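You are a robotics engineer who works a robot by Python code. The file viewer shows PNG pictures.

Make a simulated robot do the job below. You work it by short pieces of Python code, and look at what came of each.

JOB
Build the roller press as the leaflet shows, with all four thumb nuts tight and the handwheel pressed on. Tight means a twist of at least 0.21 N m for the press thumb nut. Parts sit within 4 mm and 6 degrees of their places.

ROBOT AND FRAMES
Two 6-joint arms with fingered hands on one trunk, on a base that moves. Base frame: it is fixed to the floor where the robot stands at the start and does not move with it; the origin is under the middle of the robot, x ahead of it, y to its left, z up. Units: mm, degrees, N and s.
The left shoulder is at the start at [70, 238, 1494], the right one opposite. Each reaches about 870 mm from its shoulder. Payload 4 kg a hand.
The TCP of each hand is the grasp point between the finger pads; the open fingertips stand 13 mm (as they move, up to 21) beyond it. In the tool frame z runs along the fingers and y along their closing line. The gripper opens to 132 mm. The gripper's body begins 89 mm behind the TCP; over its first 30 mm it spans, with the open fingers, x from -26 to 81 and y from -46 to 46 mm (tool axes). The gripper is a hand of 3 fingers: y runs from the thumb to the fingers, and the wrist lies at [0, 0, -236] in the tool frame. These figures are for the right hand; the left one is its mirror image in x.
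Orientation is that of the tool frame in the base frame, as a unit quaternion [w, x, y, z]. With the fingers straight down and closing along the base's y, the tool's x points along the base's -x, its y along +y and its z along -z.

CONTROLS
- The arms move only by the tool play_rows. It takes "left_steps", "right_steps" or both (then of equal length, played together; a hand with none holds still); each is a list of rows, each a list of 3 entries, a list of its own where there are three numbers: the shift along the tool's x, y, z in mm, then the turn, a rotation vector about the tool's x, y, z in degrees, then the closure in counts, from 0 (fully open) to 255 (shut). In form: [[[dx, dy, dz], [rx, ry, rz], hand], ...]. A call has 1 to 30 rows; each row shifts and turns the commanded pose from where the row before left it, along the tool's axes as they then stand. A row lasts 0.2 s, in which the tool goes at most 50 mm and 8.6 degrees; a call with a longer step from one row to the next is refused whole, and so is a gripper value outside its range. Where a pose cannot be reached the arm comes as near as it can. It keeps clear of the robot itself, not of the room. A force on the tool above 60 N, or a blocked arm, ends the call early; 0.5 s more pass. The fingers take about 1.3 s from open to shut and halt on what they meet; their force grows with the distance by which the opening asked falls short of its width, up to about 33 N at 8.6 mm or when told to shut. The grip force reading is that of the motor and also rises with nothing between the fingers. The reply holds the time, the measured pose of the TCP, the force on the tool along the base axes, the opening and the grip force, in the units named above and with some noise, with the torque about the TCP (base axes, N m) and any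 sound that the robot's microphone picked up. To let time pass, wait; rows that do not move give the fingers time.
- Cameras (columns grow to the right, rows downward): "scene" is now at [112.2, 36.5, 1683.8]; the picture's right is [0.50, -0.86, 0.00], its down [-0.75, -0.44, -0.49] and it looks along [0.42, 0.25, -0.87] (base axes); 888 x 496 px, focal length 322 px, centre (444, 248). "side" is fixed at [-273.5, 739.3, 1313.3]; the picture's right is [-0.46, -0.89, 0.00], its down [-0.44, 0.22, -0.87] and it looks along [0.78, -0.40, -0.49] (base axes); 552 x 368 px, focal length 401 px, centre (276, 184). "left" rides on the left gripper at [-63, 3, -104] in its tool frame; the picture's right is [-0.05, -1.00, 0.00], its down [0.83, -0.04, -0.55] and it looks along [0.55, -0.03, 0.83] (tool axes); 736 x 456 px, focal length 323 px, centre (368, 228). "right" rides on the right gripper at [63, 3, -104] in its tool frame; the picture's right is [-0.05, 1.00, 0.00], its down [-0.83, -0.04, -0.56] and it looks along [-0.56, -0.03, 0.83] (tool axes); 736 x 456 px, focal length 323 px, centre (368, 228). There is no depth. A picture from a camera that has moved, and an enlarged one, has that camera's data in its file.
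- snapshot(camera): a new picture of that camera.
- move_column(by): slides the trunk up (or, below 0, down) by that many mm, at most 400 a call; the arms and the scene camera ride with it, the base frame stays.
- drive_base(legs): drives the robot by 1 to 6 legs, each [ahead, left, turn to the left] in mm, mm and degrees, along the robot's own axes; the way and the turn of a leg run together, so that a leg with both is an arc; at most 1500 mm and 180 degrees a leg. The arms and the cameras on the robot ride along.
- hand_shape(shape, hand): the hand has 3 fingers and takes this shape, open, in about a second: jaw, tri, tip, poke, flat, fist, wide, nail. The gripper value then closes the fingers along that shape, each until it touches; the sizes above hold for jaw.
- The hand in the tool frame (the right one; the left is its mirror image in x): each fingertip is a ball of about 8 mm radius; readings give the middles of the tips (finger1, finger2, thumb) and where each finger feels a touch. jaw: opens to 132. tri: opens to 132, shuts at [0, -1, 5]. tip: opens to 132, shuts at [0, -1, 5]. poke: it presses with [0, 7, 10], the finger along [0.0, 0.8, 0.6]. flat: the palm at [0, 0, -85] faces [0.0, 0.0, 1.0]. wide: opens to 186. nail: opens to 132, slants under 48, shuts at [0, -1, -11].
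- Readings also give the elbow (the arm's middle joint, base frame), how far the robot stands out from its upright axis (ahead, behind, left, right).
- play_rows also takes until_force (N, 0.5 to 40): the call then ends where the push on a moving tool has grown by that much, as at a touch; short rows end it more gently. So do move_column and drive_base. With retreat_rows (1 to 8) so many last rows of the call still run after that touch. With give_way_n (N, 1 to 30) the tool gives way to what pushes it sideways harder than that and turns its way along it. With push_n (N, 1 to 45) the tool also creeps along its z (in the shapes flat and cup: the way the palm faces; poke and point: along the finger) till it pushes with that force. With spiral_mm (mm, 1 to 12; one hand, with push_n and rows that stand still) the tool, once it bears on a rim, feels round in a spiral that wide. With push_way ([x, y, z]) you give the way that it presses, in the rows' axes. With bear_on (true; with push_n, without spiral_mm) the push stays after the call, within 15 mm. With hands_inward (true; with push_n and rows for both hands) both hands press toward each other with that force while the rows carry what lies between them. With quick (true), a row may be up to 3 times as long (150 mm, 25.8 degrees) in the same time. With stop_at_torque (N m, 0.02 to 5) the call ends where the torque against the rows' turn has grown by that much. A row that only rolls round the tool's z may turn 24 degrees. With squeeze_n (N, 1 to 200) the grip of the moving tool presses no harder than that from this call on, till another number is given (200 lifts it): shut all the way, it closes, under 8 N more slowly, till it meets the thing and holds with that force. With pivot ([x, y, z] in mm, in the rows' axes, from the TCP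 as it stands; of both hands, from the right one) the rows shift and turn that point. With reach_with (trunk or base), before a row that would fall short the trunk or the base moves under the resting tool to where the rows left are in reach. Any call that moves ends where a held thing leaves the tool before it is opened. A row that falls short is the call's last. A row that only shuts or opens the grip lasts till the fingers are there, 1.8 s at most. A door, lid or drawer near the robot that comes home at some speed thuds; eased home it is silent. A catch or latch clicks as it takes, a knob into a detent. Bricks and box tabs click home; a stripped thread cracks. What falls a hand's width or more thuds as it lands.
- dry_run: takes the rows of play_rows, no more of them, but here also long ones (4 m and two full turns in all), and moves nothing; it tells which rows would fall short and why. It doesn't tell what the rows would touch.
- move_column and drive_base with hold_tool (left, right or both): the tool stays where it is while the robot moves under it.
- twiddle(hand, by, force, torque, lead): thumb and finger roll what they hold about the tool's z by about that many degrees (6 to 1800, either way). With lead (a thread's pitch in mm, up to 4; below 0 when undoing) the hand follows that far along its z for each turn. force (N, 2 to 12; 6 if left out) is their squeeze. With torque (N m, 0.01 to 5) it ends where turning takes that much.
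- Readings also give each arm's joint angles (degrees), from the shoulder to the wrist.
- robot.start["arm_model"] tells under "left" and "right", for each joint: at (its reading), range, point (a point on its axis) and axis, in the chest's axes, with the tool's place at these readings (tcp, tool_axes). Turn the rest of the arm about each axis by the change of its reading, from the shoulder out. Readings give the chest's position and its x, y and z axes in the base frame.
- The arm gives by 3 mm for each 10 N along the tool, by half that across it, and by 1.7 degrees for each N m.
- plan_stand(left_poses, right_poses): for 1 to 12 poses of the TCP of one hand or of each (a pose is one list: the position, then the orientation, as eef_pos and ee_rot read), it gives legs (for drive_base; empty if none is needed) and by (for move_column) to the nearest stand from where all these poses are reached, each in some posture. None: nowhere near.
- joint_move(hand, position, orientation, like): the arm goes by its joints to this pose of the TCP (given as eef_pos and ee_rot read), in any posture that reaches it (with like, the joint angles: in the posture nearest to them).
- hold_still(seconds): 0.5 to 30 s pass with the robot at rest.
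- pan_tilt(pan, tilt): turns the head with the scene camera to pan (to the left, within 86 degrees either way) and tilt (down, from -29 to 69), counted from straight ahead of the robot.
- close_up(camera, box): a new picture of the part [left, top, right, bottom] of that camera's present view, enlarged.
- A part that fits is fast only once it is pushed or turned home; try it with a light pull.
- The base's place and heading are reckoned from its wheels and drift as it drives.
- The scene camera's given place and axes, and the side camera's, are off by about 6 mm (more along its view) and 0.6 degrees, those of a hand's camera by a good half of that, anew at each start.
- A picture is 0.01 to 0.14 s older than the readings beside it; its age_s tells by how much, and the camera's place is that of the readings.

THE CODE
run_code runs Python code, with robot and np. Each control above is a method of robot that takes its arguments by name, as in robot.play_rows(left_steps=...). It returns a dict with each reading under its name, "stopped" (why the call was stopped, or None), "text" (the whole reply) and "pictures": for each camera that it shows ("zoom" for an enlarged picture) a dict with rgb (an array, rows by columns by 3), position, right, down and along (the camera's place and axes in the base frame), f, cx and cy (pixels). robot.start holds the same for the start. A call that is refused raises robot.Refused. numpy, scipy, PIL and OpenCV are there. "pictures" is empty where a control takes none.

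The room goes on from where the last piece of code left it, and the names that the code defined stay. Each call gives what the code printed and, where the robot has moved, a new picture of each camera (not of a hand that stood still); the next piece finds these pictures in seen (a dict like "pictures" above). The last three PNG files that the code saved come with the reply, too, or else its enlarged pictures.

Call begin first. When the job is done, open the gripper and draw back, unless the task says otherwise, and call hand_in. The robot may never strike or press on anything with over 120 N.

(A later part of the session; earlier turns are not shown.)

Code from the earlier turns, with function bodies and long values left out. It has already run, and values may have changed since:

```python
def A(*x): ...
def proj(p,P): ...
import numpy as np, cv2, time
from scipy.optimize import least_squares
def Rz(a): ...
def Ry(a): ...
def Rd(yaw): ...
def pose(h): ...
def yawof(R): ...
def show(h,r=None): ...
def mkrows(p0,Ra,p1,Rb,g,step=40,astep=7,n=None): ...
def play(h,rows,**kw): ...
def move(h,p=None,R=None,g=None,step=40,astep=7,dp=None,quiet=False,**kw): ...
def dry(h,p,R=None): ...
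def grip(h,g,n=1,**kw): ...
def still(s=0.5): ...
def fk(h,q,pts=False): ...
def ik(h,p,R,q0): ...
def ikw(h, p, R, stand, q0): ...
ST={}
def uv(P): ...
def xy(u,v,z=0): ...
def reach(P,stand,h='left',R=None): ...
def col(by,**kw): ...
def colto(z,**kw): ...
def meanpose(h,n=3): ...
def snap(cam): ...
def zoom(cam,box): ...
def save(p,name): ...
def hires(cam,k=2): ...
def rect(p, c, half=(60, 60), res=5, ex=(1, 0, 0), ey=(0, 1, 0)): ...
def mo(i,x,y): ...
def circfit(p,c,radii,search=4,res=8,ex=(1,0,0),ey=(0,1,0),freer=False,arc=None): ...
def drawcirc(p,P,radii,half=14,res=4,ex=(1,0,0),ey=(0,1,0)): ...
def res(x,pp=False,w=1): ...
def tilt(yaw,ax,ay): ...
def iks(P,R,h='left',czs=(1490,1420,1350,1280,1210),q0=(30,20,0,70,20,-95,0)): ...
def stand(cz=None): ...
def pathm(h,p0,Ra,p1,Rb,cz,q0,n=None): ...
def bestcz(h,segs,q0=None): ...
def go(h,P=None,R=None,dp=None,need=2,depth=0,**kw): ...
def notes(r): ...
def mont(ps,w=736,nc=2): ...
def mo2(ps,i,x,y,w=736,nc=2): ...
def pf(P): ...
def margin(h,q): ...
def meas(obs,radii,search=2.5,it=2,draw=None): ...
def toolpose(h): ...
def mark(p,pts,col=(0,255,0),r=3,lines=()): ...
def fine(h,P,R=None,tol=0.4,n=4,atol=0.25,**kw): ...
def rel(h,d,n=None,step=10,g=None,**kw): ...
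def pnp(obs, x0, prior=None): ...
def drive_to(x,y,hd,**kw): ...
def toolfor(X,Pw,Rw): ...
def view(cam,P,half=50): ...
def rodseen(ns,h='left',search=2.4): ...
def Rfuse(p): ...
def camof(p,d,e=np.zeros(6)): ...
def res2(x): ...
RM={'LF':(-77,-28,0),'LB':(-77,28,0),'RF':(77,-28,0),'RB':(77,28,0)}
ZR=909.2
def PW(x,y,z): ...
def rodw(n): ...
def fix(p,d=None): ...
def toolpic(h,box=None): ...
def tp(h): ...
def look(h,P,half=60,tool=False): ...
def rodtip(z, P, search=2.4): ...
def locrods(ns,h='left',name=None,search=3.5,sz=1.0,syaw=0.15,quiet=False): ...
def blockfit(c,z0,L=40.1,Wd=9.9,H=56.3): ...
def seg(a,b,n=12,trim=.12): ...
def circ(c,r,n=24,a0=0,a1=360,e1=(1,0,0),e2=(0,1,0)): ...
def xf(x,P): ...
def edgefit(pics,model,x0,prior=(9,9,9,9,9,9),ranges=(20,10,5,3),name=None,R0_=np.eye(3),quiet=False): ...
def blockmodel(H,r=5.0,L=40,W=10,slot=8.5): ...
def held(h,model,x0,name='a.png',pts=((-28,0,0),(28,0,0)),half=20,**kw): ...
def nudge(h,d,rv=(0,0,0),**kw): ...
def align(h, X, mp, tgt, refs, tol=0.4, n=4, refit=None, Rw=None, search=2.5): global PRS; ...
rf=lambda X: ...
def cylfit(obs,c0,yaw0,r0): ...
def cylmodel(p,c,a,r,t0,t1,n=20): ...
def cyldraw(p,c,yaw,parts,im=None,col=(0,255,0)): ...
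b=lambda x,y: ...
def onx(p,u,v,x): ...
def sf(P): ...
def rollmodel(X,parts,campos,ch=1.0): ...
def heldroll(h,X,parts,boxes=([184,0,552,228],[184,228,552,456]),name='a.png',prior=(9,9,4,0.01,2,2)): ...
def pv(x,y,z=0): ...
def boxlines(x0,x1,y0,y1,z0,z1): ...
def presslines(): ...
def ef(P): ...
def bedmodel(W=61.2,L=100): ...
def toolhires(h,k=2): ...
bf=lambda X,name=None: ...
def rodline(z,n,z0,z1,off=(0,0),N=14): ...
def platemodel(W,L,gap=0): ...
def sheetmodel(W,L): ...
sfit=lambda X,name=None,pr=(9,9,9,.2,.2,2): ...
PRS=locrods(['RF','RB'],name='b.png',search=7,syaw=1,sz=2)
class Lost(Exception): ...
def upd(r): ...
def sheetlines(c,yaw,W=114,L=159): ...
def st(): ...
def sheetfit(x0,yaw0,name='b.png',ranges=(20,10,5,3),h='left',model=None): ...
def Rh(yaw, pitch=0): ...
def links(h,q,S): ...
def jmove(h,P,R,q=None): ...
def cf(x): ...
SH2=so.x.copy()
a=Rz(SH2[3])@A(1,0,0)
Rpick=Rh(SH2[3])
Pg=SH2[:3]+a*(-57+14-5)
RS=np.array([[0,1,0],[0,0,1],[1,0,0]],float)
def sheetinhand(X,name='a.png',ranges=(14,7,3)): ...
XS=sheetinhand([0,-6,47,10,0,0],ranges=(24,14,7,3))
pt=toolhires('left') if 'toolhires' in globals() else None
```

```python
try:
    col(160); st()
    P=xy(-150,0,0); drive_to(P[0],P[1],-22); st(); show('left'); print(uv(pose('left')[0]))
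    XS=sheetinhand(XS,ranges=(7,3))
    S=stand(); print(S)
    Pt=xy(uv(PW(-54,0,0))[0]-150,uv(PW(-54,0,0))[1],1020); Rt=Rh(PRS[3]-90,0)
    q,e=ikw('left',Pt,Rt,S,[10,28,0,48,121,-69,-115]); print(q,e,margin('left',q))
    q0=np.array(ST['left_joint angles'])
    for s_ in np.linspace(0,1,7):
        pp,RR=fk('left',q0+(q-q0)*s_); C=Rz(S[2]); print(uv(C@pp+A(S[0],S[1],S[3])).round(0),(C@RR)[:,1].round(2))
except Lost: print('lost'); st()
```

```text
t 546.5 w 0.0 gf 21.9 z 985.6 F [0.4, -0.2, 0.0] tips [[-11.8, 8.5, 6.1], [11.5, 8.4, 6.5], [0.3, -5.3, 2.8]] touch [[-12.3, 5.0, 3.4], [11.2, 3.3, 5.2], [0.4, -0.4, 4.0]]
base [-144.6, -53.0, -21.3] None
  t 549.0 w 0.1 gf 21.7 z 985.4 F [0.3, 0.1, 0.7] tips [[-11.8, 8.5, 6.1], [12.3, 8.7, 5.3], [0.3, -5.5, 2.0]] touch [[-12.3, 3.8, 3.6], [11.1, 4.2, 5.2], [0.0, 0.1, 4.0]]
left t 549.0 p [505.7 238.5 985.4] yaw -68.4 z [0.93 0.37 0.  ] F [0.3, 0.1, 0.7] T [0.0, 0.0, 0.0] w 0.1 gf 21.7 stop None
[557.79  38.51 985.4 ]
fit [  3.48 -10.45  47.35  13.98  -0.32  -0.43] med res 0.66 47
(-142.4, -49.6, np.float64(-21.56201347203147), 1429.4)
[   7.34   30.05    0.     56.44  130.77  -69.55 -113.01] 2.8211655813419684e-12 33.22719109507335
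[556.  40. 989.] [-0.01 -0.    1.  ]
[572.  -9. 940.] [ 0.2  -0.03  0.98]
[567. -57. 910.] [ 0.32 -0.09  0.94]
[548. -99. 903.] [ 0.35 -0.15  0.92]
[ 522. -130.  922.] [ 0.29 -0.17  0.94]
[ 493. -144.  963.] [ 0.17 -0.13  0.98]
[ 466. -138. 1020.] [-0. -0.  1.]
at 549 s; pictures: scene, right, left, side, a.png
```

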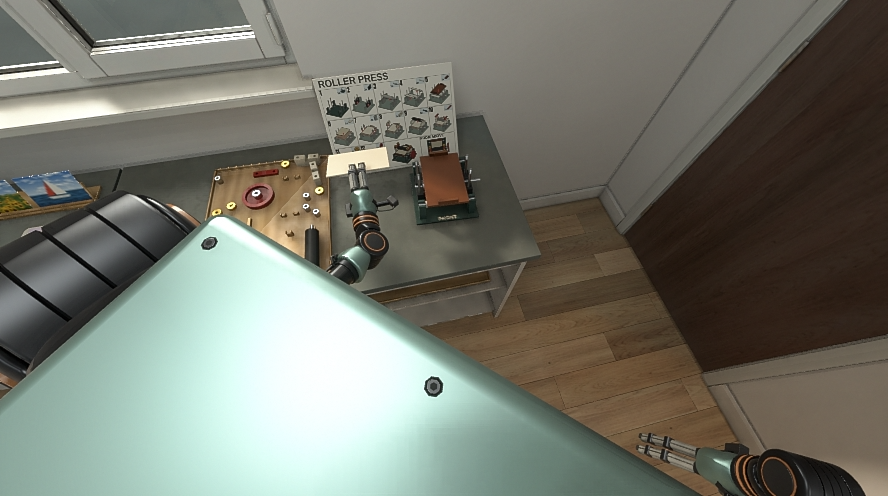

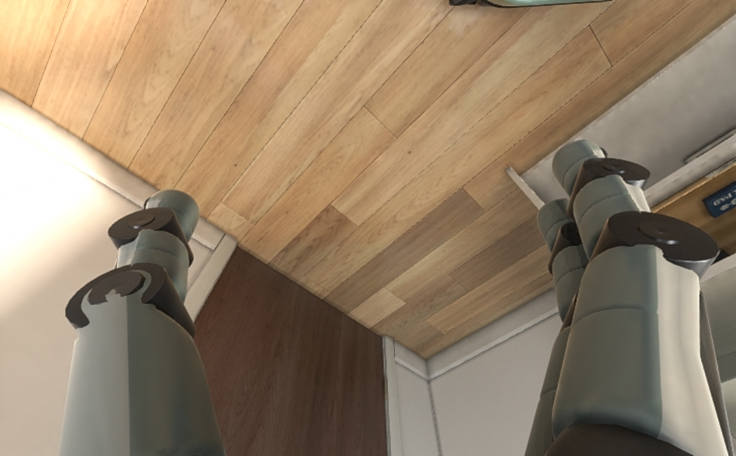

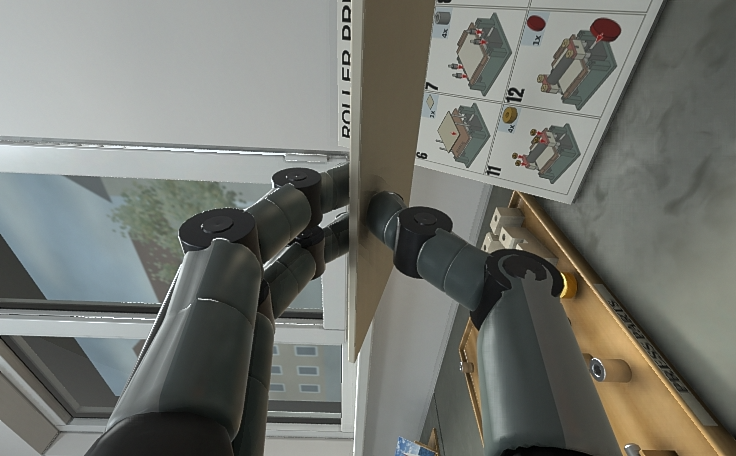

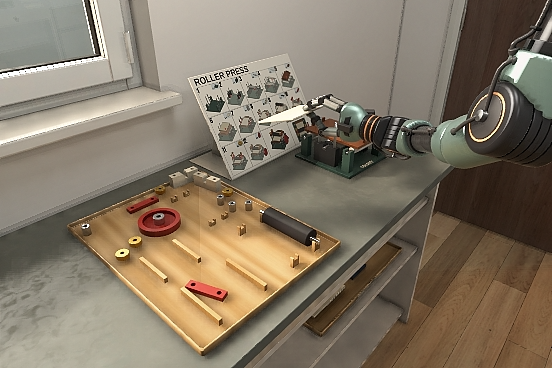

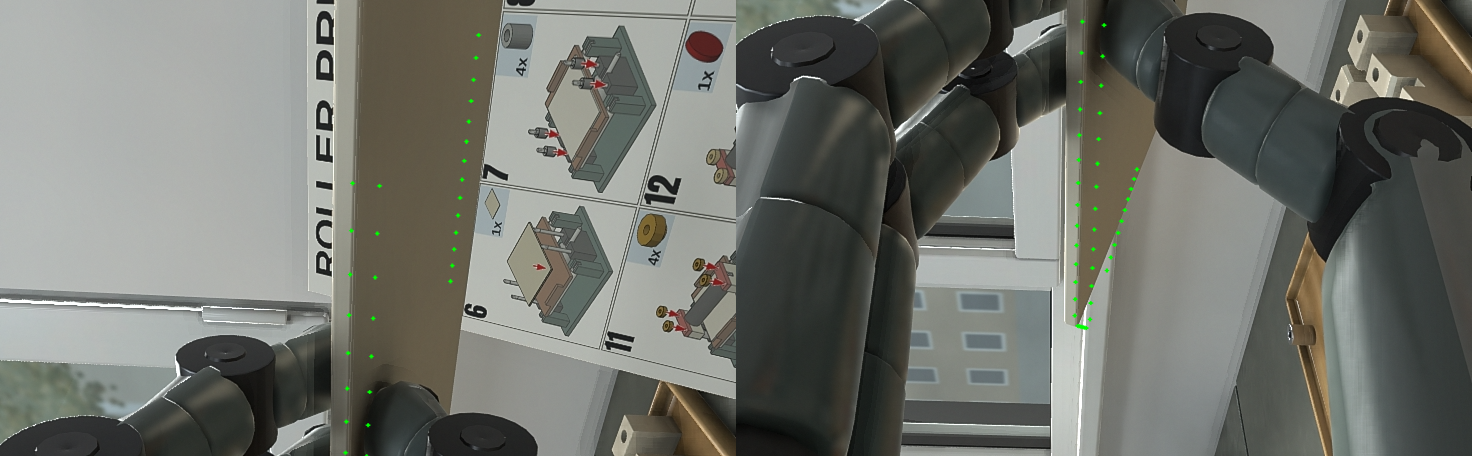

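```python
t,R=pose('left'); S=stand()
Pt=xy(uv(PW(-54,0,0))[0]-150,uv(PW(-54,0,0))[1],1000); Rt=Rh(PRS[3]-90,0)
m,q=pathm('left',t,R,Pt,Rt,None,ST['left_joint angles'],n=24); print(m,q)
print(dry('left',Pt,Rt))
# the rest, from the press stand
Sp=(*xy(0,0,0)[:2],-22,S[3]); qq=q
for P_,R_ in((PW(-54,0,1000),Rt),(PW(-54,0,884),Rh(PRS[3]-90,3)),(PW(-38,0,892),Rh(PRS[3]-90,45)),(PW(-62,0,860),Rh(PRS[3]-90,45))):
    for cz in (S[3],S[3]-116):
        q2,e=ikw('left',P_,R_,(*Sp[:3],cz),qq); print(cz,q2.round(0),round(e,1),margin('left',q2).round(0),uv(links('left',q2,(*Sp[:3],cz))[3]).round(0))
    qq=q2
```

```text
24.428679704541032 [ 10.2   28.33   0.    49.33 -50.26  72.59  63.33]
every row is in reach
left fingertips at the last pose, as now bent (base frame): [[474.0, 32.0, 1010.0], [497.0, 39.0, 1010.0], [484.0, 39.0, 995.0]]
1429.4 [  9.  29.   0.  50. -49.  73.  63.] 0.0 32.0 [ 372.  189. 1159.]
1313.4 [ -2.  41.   0.  80. -42.  57.  79.] 0.0 39.0 [ 372.  266. 1073.]
1429.4 [ 25.  23.   0.  11. -57.  78.  43.] 26.7 -7.0 [ 409.  111. 1177.]
1313.4 [  7.  30.   0.  54. -51.  69.  66.] 0.0 36.0 [ 369.  199. 1044.]
1429.4 [  10.   25.    0.   65. -110.   61.  103.] 0.0 34.0 [ 364.  167. 1150.]
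1313.4 [   7.   34.    0.   88. -110.   68.  123.] 0.0 43.0 [ 379.  213. 1054.]
1429.4 [  11.   25.    0.   58. -106.   59.   95.] 0.0 34.0 [ 366.  168. 1152.]
1313.4 [   4.   35.    0.   84. -106.   65.  117.] 0.0 44.0 [ 373.  225. 1055.]
at 549 s; pictures: scene, side
```

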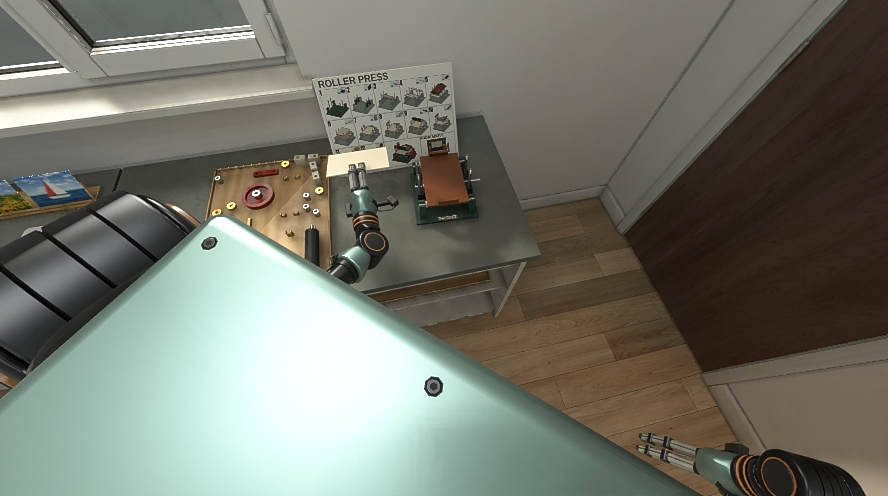

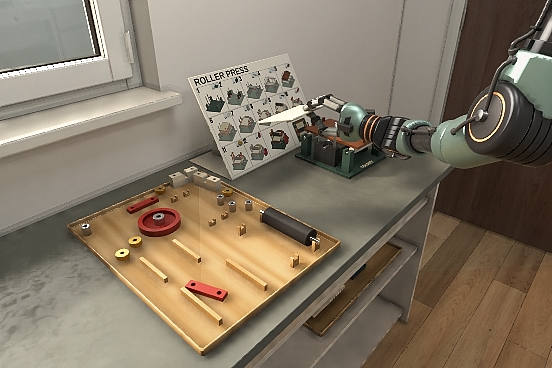

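```python
try:
    move('left',Pt,Rt,step=30,astep=7); st()
    P=xy(-5,0,0); drive_to(P[0],P[1],-22); st(); show('left')
    XS=sheetinhand(XS+A(0,-2,0,3,0,0),ranges=(24,14,7,3))
    p=fix(hires('left',2)); save(mark(p,[rodw(n) for n in RM],lines=presslines()),'b.png')
    t,R=pose('left'); print(Rz(PRS[3]-90).T@(t-A(PRS[0],PRS[1],0)))
except Lost: print('lost'); st()
```

```text
left t 552.3 p [484.   42.  998.9] yaw -162.2 z [ 0.31 -0.95  0.01] F [-0.1, -0.6, -0.8] T [0.04, 0.04, 0.01] w 0.0 gf 22.2 stop None
  t 552.3 w 0.0 gf 22.2 z 998.9 F [-0.1, -0.6, -0.8] tips [[-11.8, 10.9, 7.3], [12.0, 10.3, 7.2], [0.0, -2.9, 1.3]] touch [[-11.9, 4.8, 6.6], [11.2, 4.8, 5.6], [-0.8, 2.1, 4.1]]
base [-4.3, 7.0, -21.1] None
  t 554.3 w 0.0 gf 21.9 z 998.7 F [-0.5, 0.1, 0.3] tips [[-11.3, 10.1, 6.5], [12.3, 9.0, 7.2], [0.2, -3.6, 1.0]] touch [[-11.8, 5.1, 6.4], [10.8, 5.1, 6.5], [-0.3, 0.9, 3.7]]
left t 554.3 p [624.6  98.2 998.7] yaw -161.9 z [ 0.31 -0.95  0.01] F [-0.5, 0.1, 0.3] T [0.04, 0.03, -0.01] w 0.0 gf 21.9 stop None
fit [ 11.17 -18.92  51.45  22.62  -0.01  -0.61] med res 1.29 51
[-56.6    1.53 998.7 ]
at 554 s; pictures: scene, right, left, side, a.png, b.png
```

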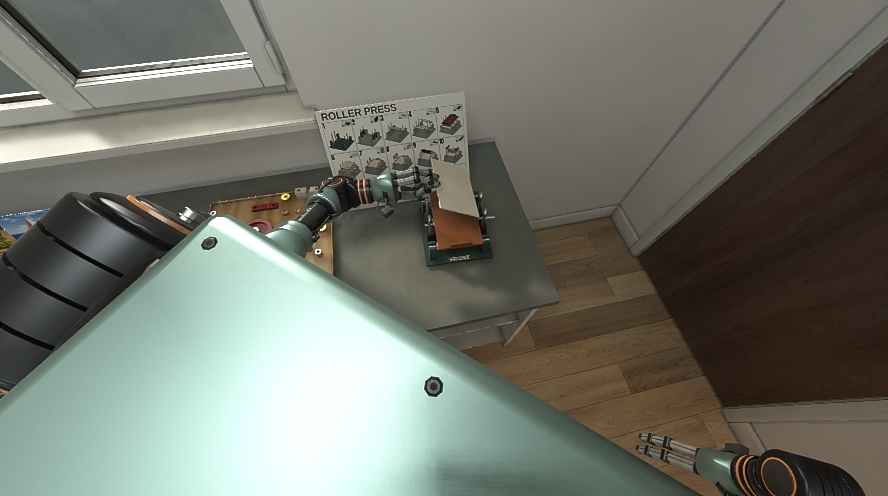

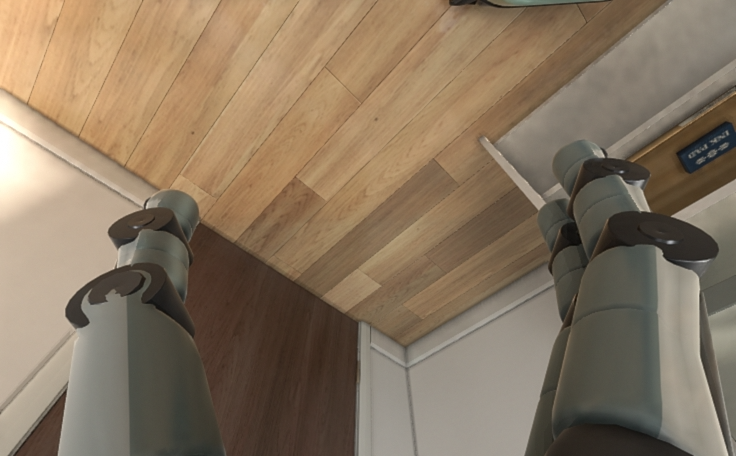

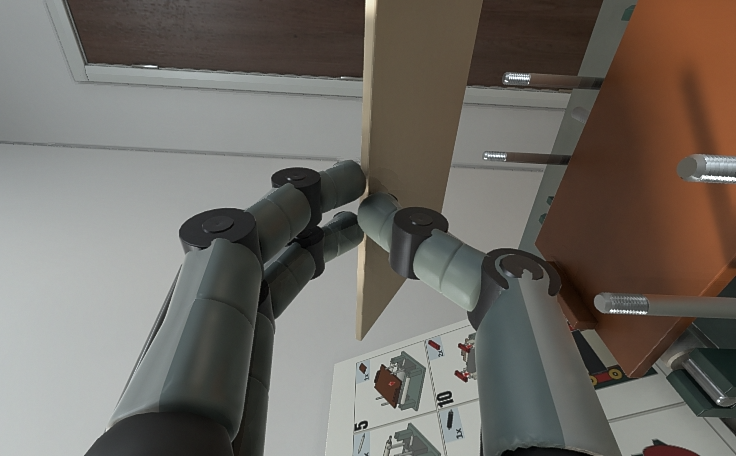

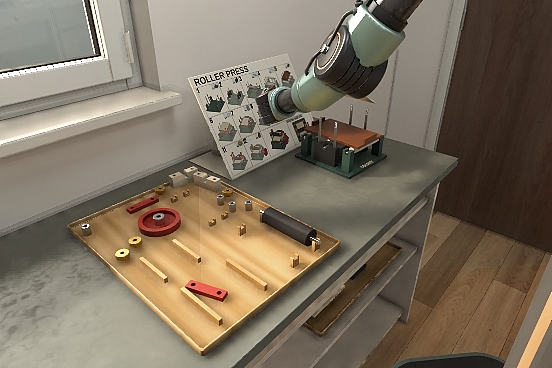

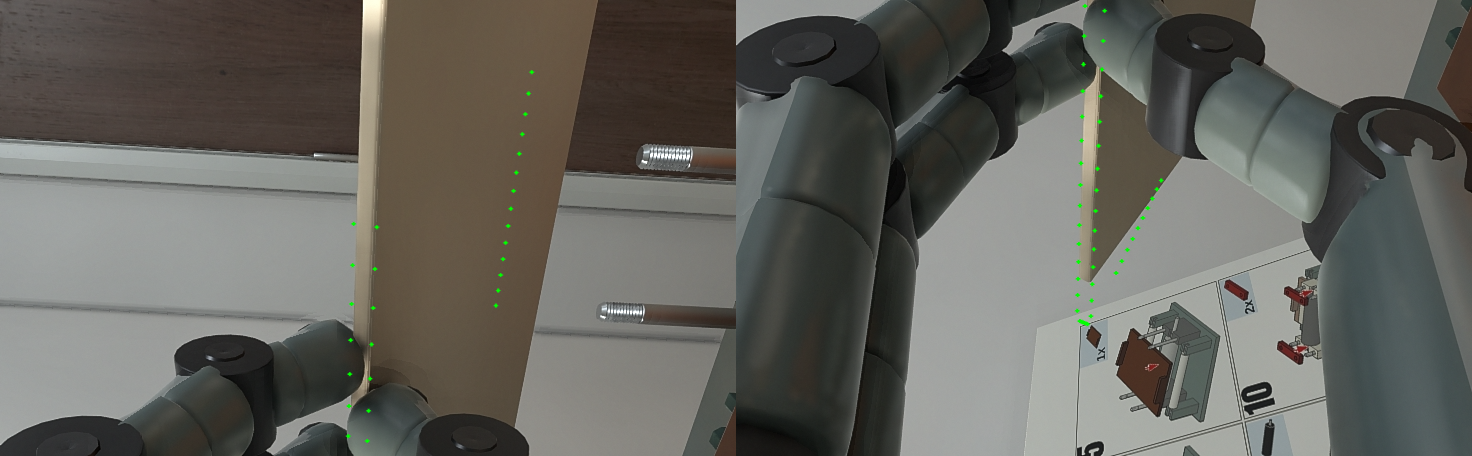

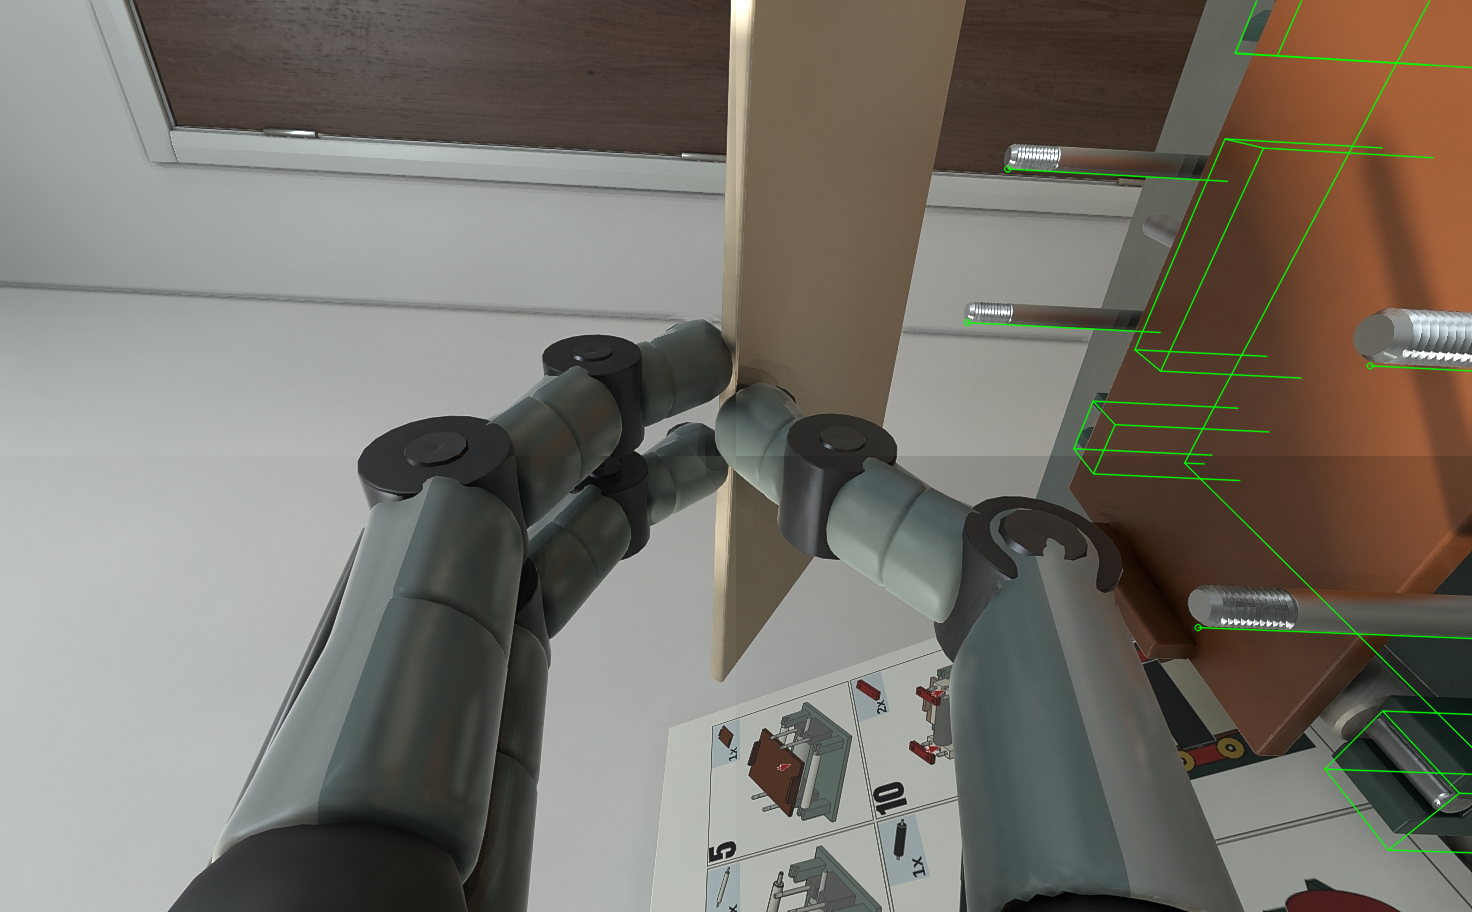

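```python
ob={'LF':(1376,335),'LB':(1203,605),'RF':(1009,157),'RB':(968,312)}
x0=np.array(PRS)
so=least_squares(lambda x:np.r_[np.concatenate([proj(p,x[:3]+Rz(x[3]-90)@np.array(RM[n],float))-A(*u) for n,u in ob.items()]),(x[3]-x0[3])/.5],x0); print(so.x,so.x-x0,so.fun.round(1))
PRS=so.x.copy()
t,R=pose('left')
def dline(P1,P2,u):
    a_,b_=proj(p,P1),proj(p,P2); n=(b_-a_)/np.linalg.norm(b_-a_); return np.cross(n,A(*u)-a_)
def sw(X,m): return t+R@xf(X,RS@A(*m))
def f(X):
    r=[dline(sw(X,(-57,-40,2)),sw(X,(-57,79.5,2)),u) for u in((731,0),(712,678))]
    r+=[dline(sw(X,(-57,-40,-2)),sw(X,(-57,79.5,-2)),u) for u in((753,0),(724,682))]
    r+=[dline(sw(X,(57,-79,-2)),sw(X,(57,0,-2)),u) for u in((966,0),(884,430))]
    r+=[dline(sw(X,(-57,79.5,-2)),sw(X,(57,79.5,-2)),u) for u in((724,682),(813,557))]
    return np.r_[r,(X[0]-2.5)/.7,X[4]/.3]
so=least_squares(f,[2.5,-22,54,27,0,0]); XS=so.x; print(XS,so.fun.round(1))
def inP(P): return Rz(PRS[3]-90).T@(np.array(P)-A(PRS[0],PRS[1],PRS[2]-ZR))
print('tcp',inP(t))
for m in((-57,-79.5,-2),(-57,79.5,-2),(57,-79.5,-2),(57,79.5,-2)): print(m,inP(sw(XS,m)).round(1),xf(XS,RS@A(*m)).round(1))
```

```text
[637.58  40.66 908.21  17.98] [-2.89 -3.19 -0.3   0.15] [-0.  -0.3 -0.5  0.4  0.3 -0.1  0.7  0.2  0.3]
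[  2.32 -26.44  55.96  30.96  -0.16  -0.64] [-0.9 -0.1  1.   0.3 -0.2 -0.7  1.2 -1.8 -0.3 -0.5]
tcp [-58.74   5.42 999.69]
(-57, -79.5, -2) [ -52.6  -71.5 1001.9] [-76.9   2.1   6.1]
(-57, 79.5, -2) [-52.8  87.5 999.9] [82.1  0.3  6. ]
(57, -79.5, -2) [ 45.6 -72.  943.9] [-77.5 -56.6 103.8]
(57, 79.5, -2) [ 45.3  87.  941.9] [ 81.5 -58.4 103.8]
at 554 s; pictures: none, as the robot has not moved
```

```python
rows=[[[float(x) for x in R.T@pv(*d)],[0,0,0],255] for d in((3,-4,-47),(3,-3,-37),(0,0,-12))]
try:
    r=play('left',rows); notes(r); st()
except Lost: print('lost'); st()
t,R=pose('left'); print(inP(t))
p=fix(hires('left',2)); save(mark(p,[rodw(n) for n in RM],lines=[[PW(x,y,850) for x,y in((-57,-79.5),(57,-79.5),(57,79.5),(-57,79.5),(-57,-79.5))]]),'b.png')
save(view('scene',PW(0,0,860),150),'a.png')
```

```text
>> left hand out of reach, approached as far as the arm can: row 2 (row 2: the arm is stretched; short by 31.0 mm and 0.0 degrees)
  t 555.7 w 0.0 gf 21.8 z 944.0 F [-0.7, 0.2, -0.5] tips [[-12.0, 9.5, 5.7], [12.7, 9.1, 6.2], [0.2, -3.6, 1.0]] touch [[-12.7, 3.5, 4.1], [11.1, 4.0, 5.0], [0.4, 1.1, 4.5]]
[-55.64   1.05 944.99]
at 556 s; pictures: scene, left, side, b.png, a.png
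```

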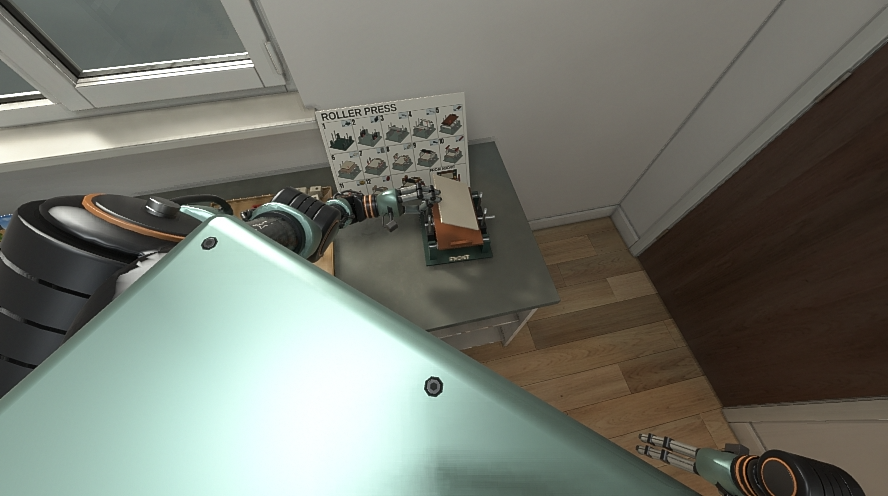

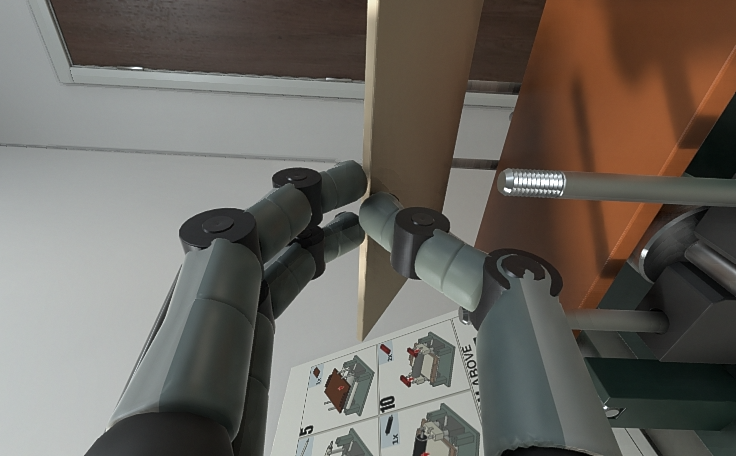

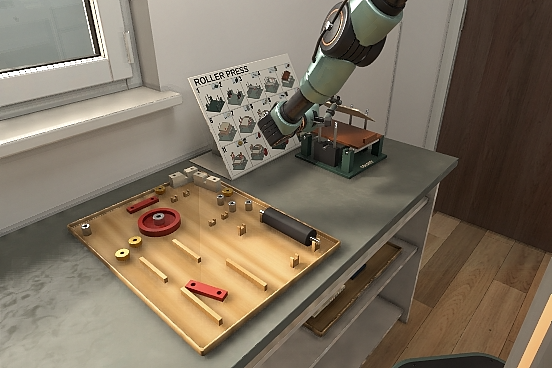

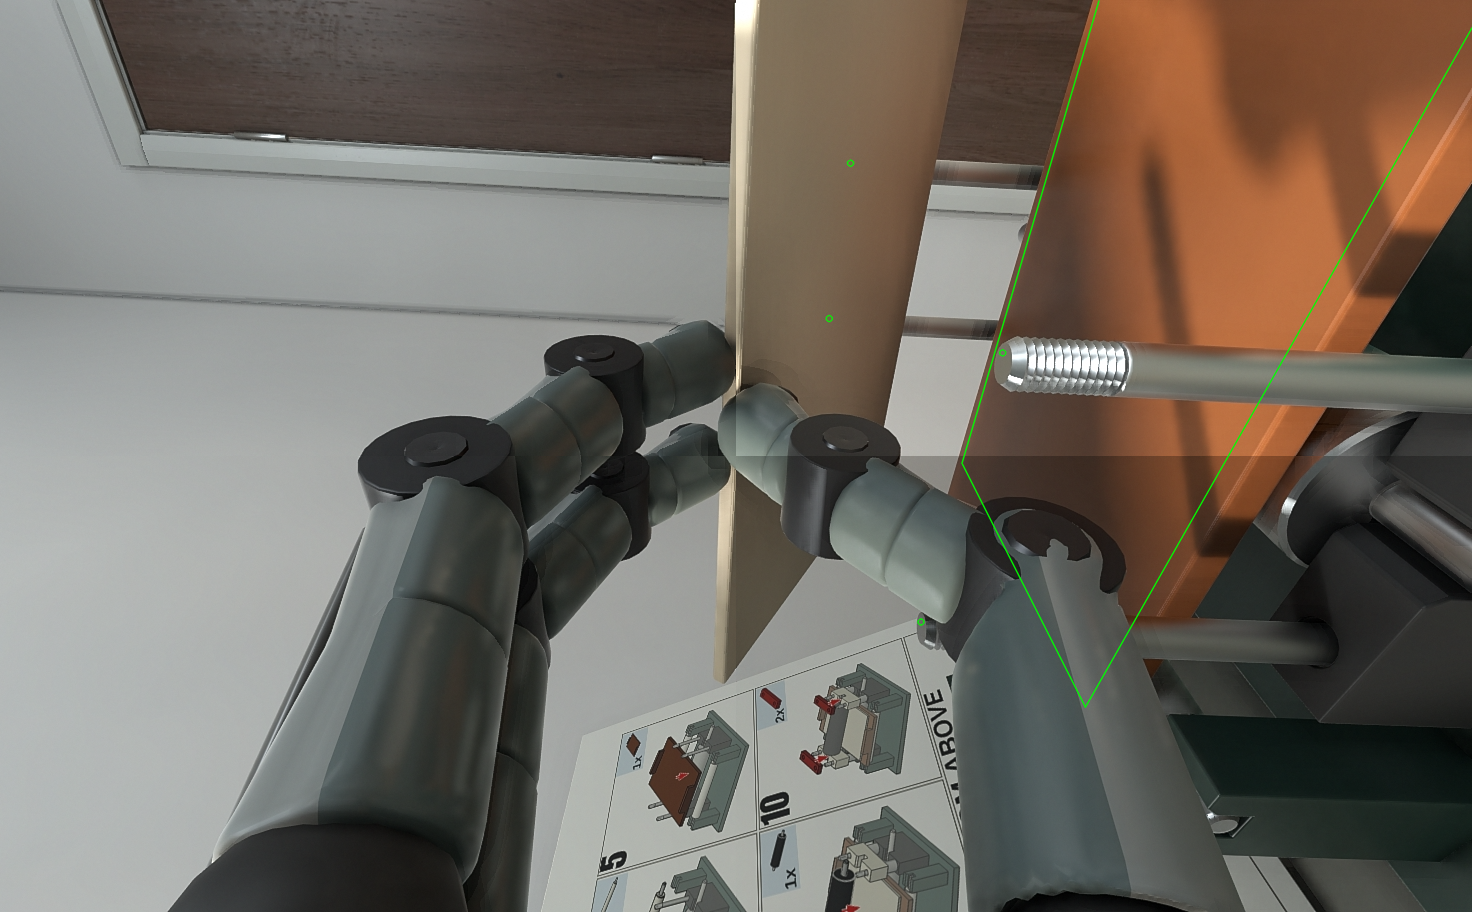

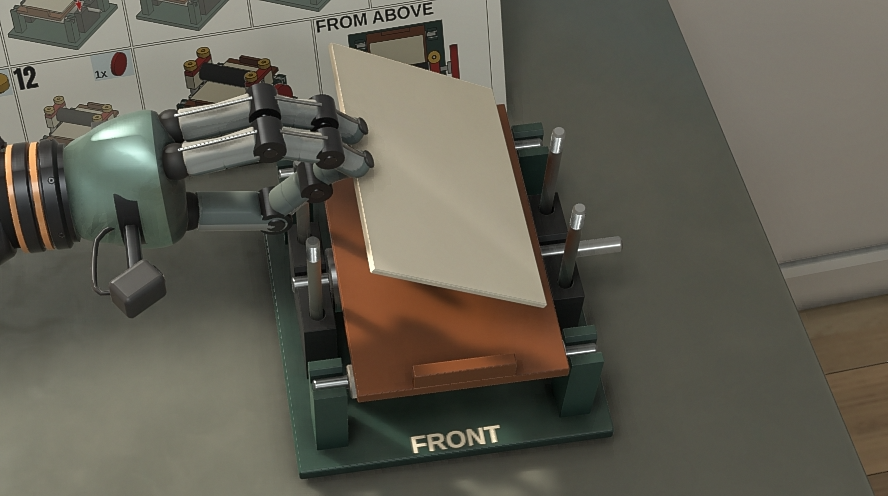

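```python
try:
    col(-28); st(); t,R=pose('left'); print(inP(t))
    col(903-inP(t)[2]); st()
except Lost: print('lost'); st()
t,R=pose('left'); print(inP(t),ST['left_joint angles'])
p=fix(hires('left',2)); save(mark(p,[rodw(n) for n in RM],lines=[[PW(x,y,850) for x,y in((-57,-79.5),(57,-79.5),(57,79.5),(-57,79.5),(-57,-79.5))]]),'b.png')
save(view('scene',PW(0,0,860),150),'a.png')
```

```text
t 556.8 w 0.0 gf 22.1 z 917.2 F [-0.8, -0.1, -0.1] tips [[-12.0, 9.5, 5.7], [12.7, 9.1, 6.2], [0.2, -3.6, 1.0]] touch [[-11.9, 4.1, 6.0], [10.0, 3.8, 6.1], [0.3, -0.4, 4.0]]
[-54.81   0.67 918.19]
  t 557.7 w 0.0 gf 21.4 z 900.0 F [-0.6, 0.3, 0.0] tips [[-12.0, 9.5, 5.7], [12.7, 9.1, 6.2], [0.0, -4.9, 1.6]] touch [[-11.7, 4.0, 4.3], [11.6, 4.1, 6.1], [0.0, -0.8, 4.7]]
[-55.27  -1.07 900.99] [28.3, 23.6, 0.0, 10.5, -55.9, 86.1, 44.8]
at 558 s; pictures: scene, right, left, side, b.png, a.png
```

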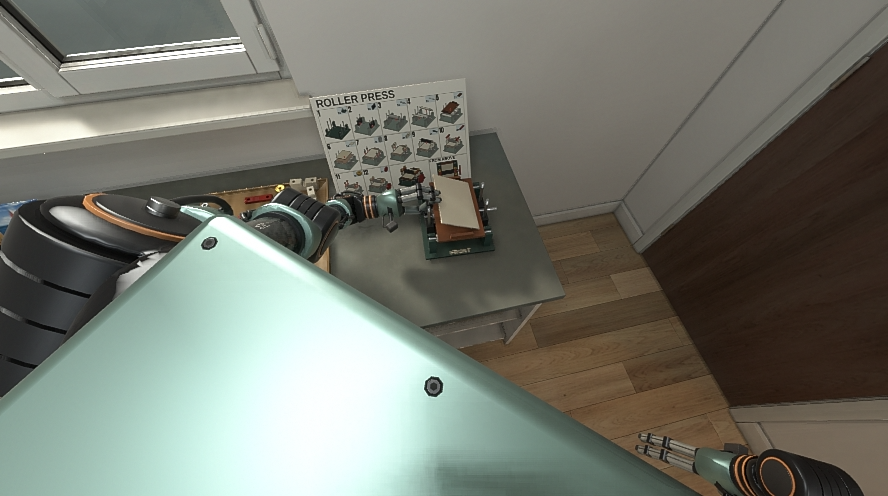

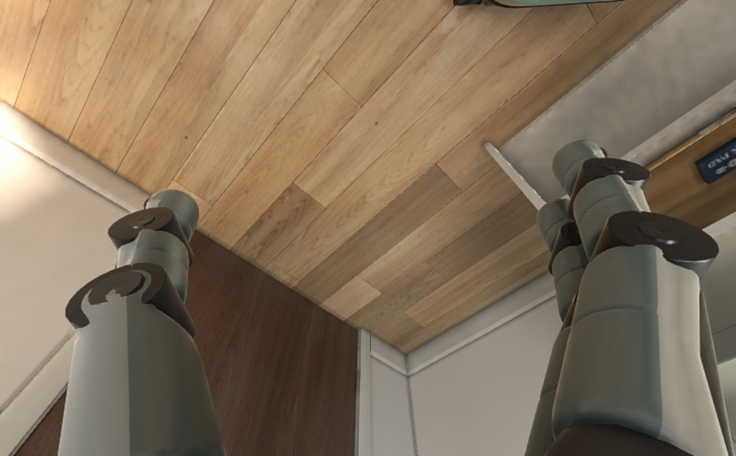

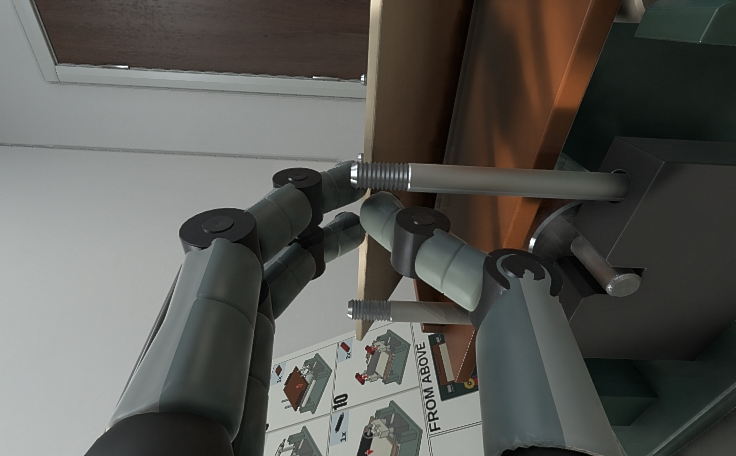

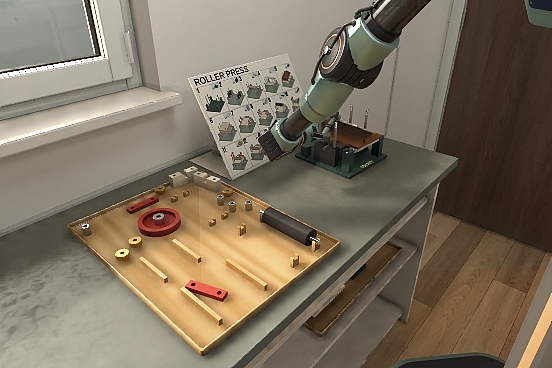

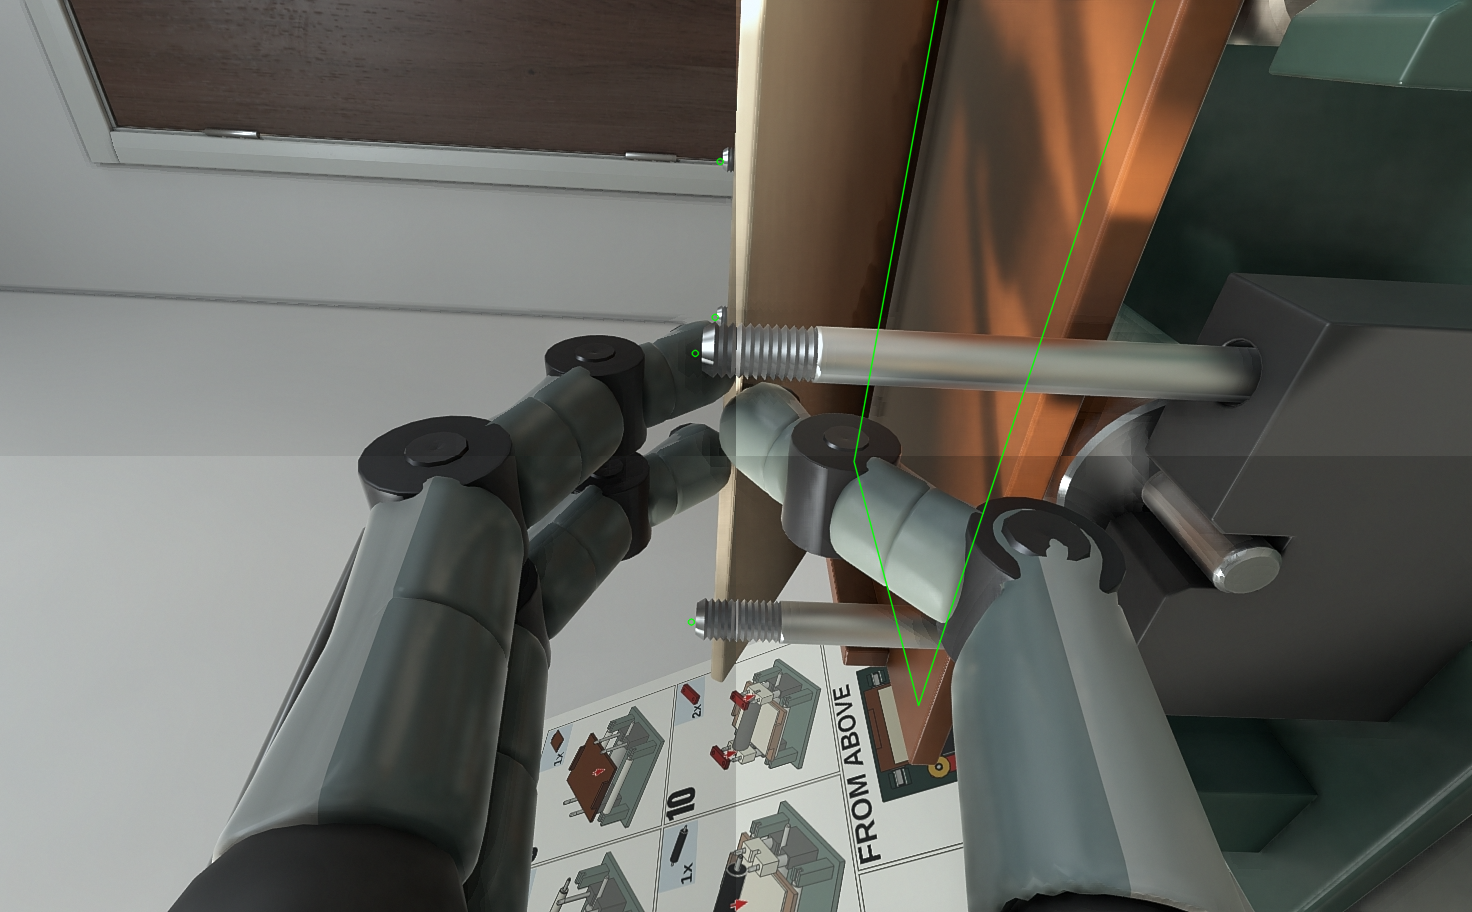

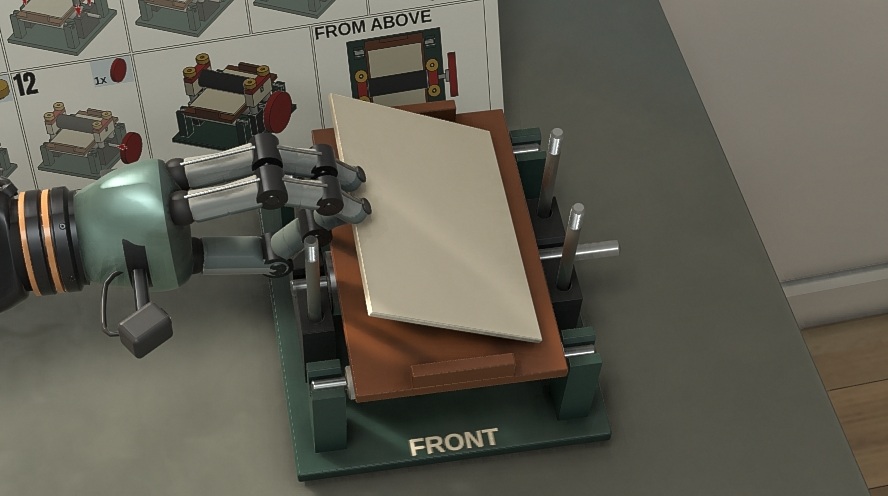

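```python
def pics2(a='a.png',b='b.png'):
    global p
    p=fix(hires('left',2)); save(mark(p,[rodw(n) for n in RM],lines=[[PW(x,y,850) for x,y in((-57,-79.5),(57,-79.5),(57,79.5),(-57,79.5),(-57,-79.5))]]),b)
    save(view('scene',PW(0,0,860),130),a)
try:
    col(-17,until_force=4); st()
except Lost: print('lost'); st()
t,R=pose('left'); print(inP(t),ST['left_joint angles']); pics2()
```

```text
t 559.5 w 0.0 gf 22.6 z 884.4 F [0.2, 0.7, -0.6] tips [[-12.2, 8.5, 6.2], [12.2, 8.1, 5.9], [-0.5, -5.6, 2.1]] touch [[-12.5, 2.8, 6.1], [12.4, 2.8, 6.1], [0.4, 0.2, 3.5]]
[-56.38  -0.6  885.39] [28.2, 23.6, 0.0, 10.7, -55.9, 86.2, 45.0]
at 560 s; pictures: scene, right, left, side, b.png, a.png
```

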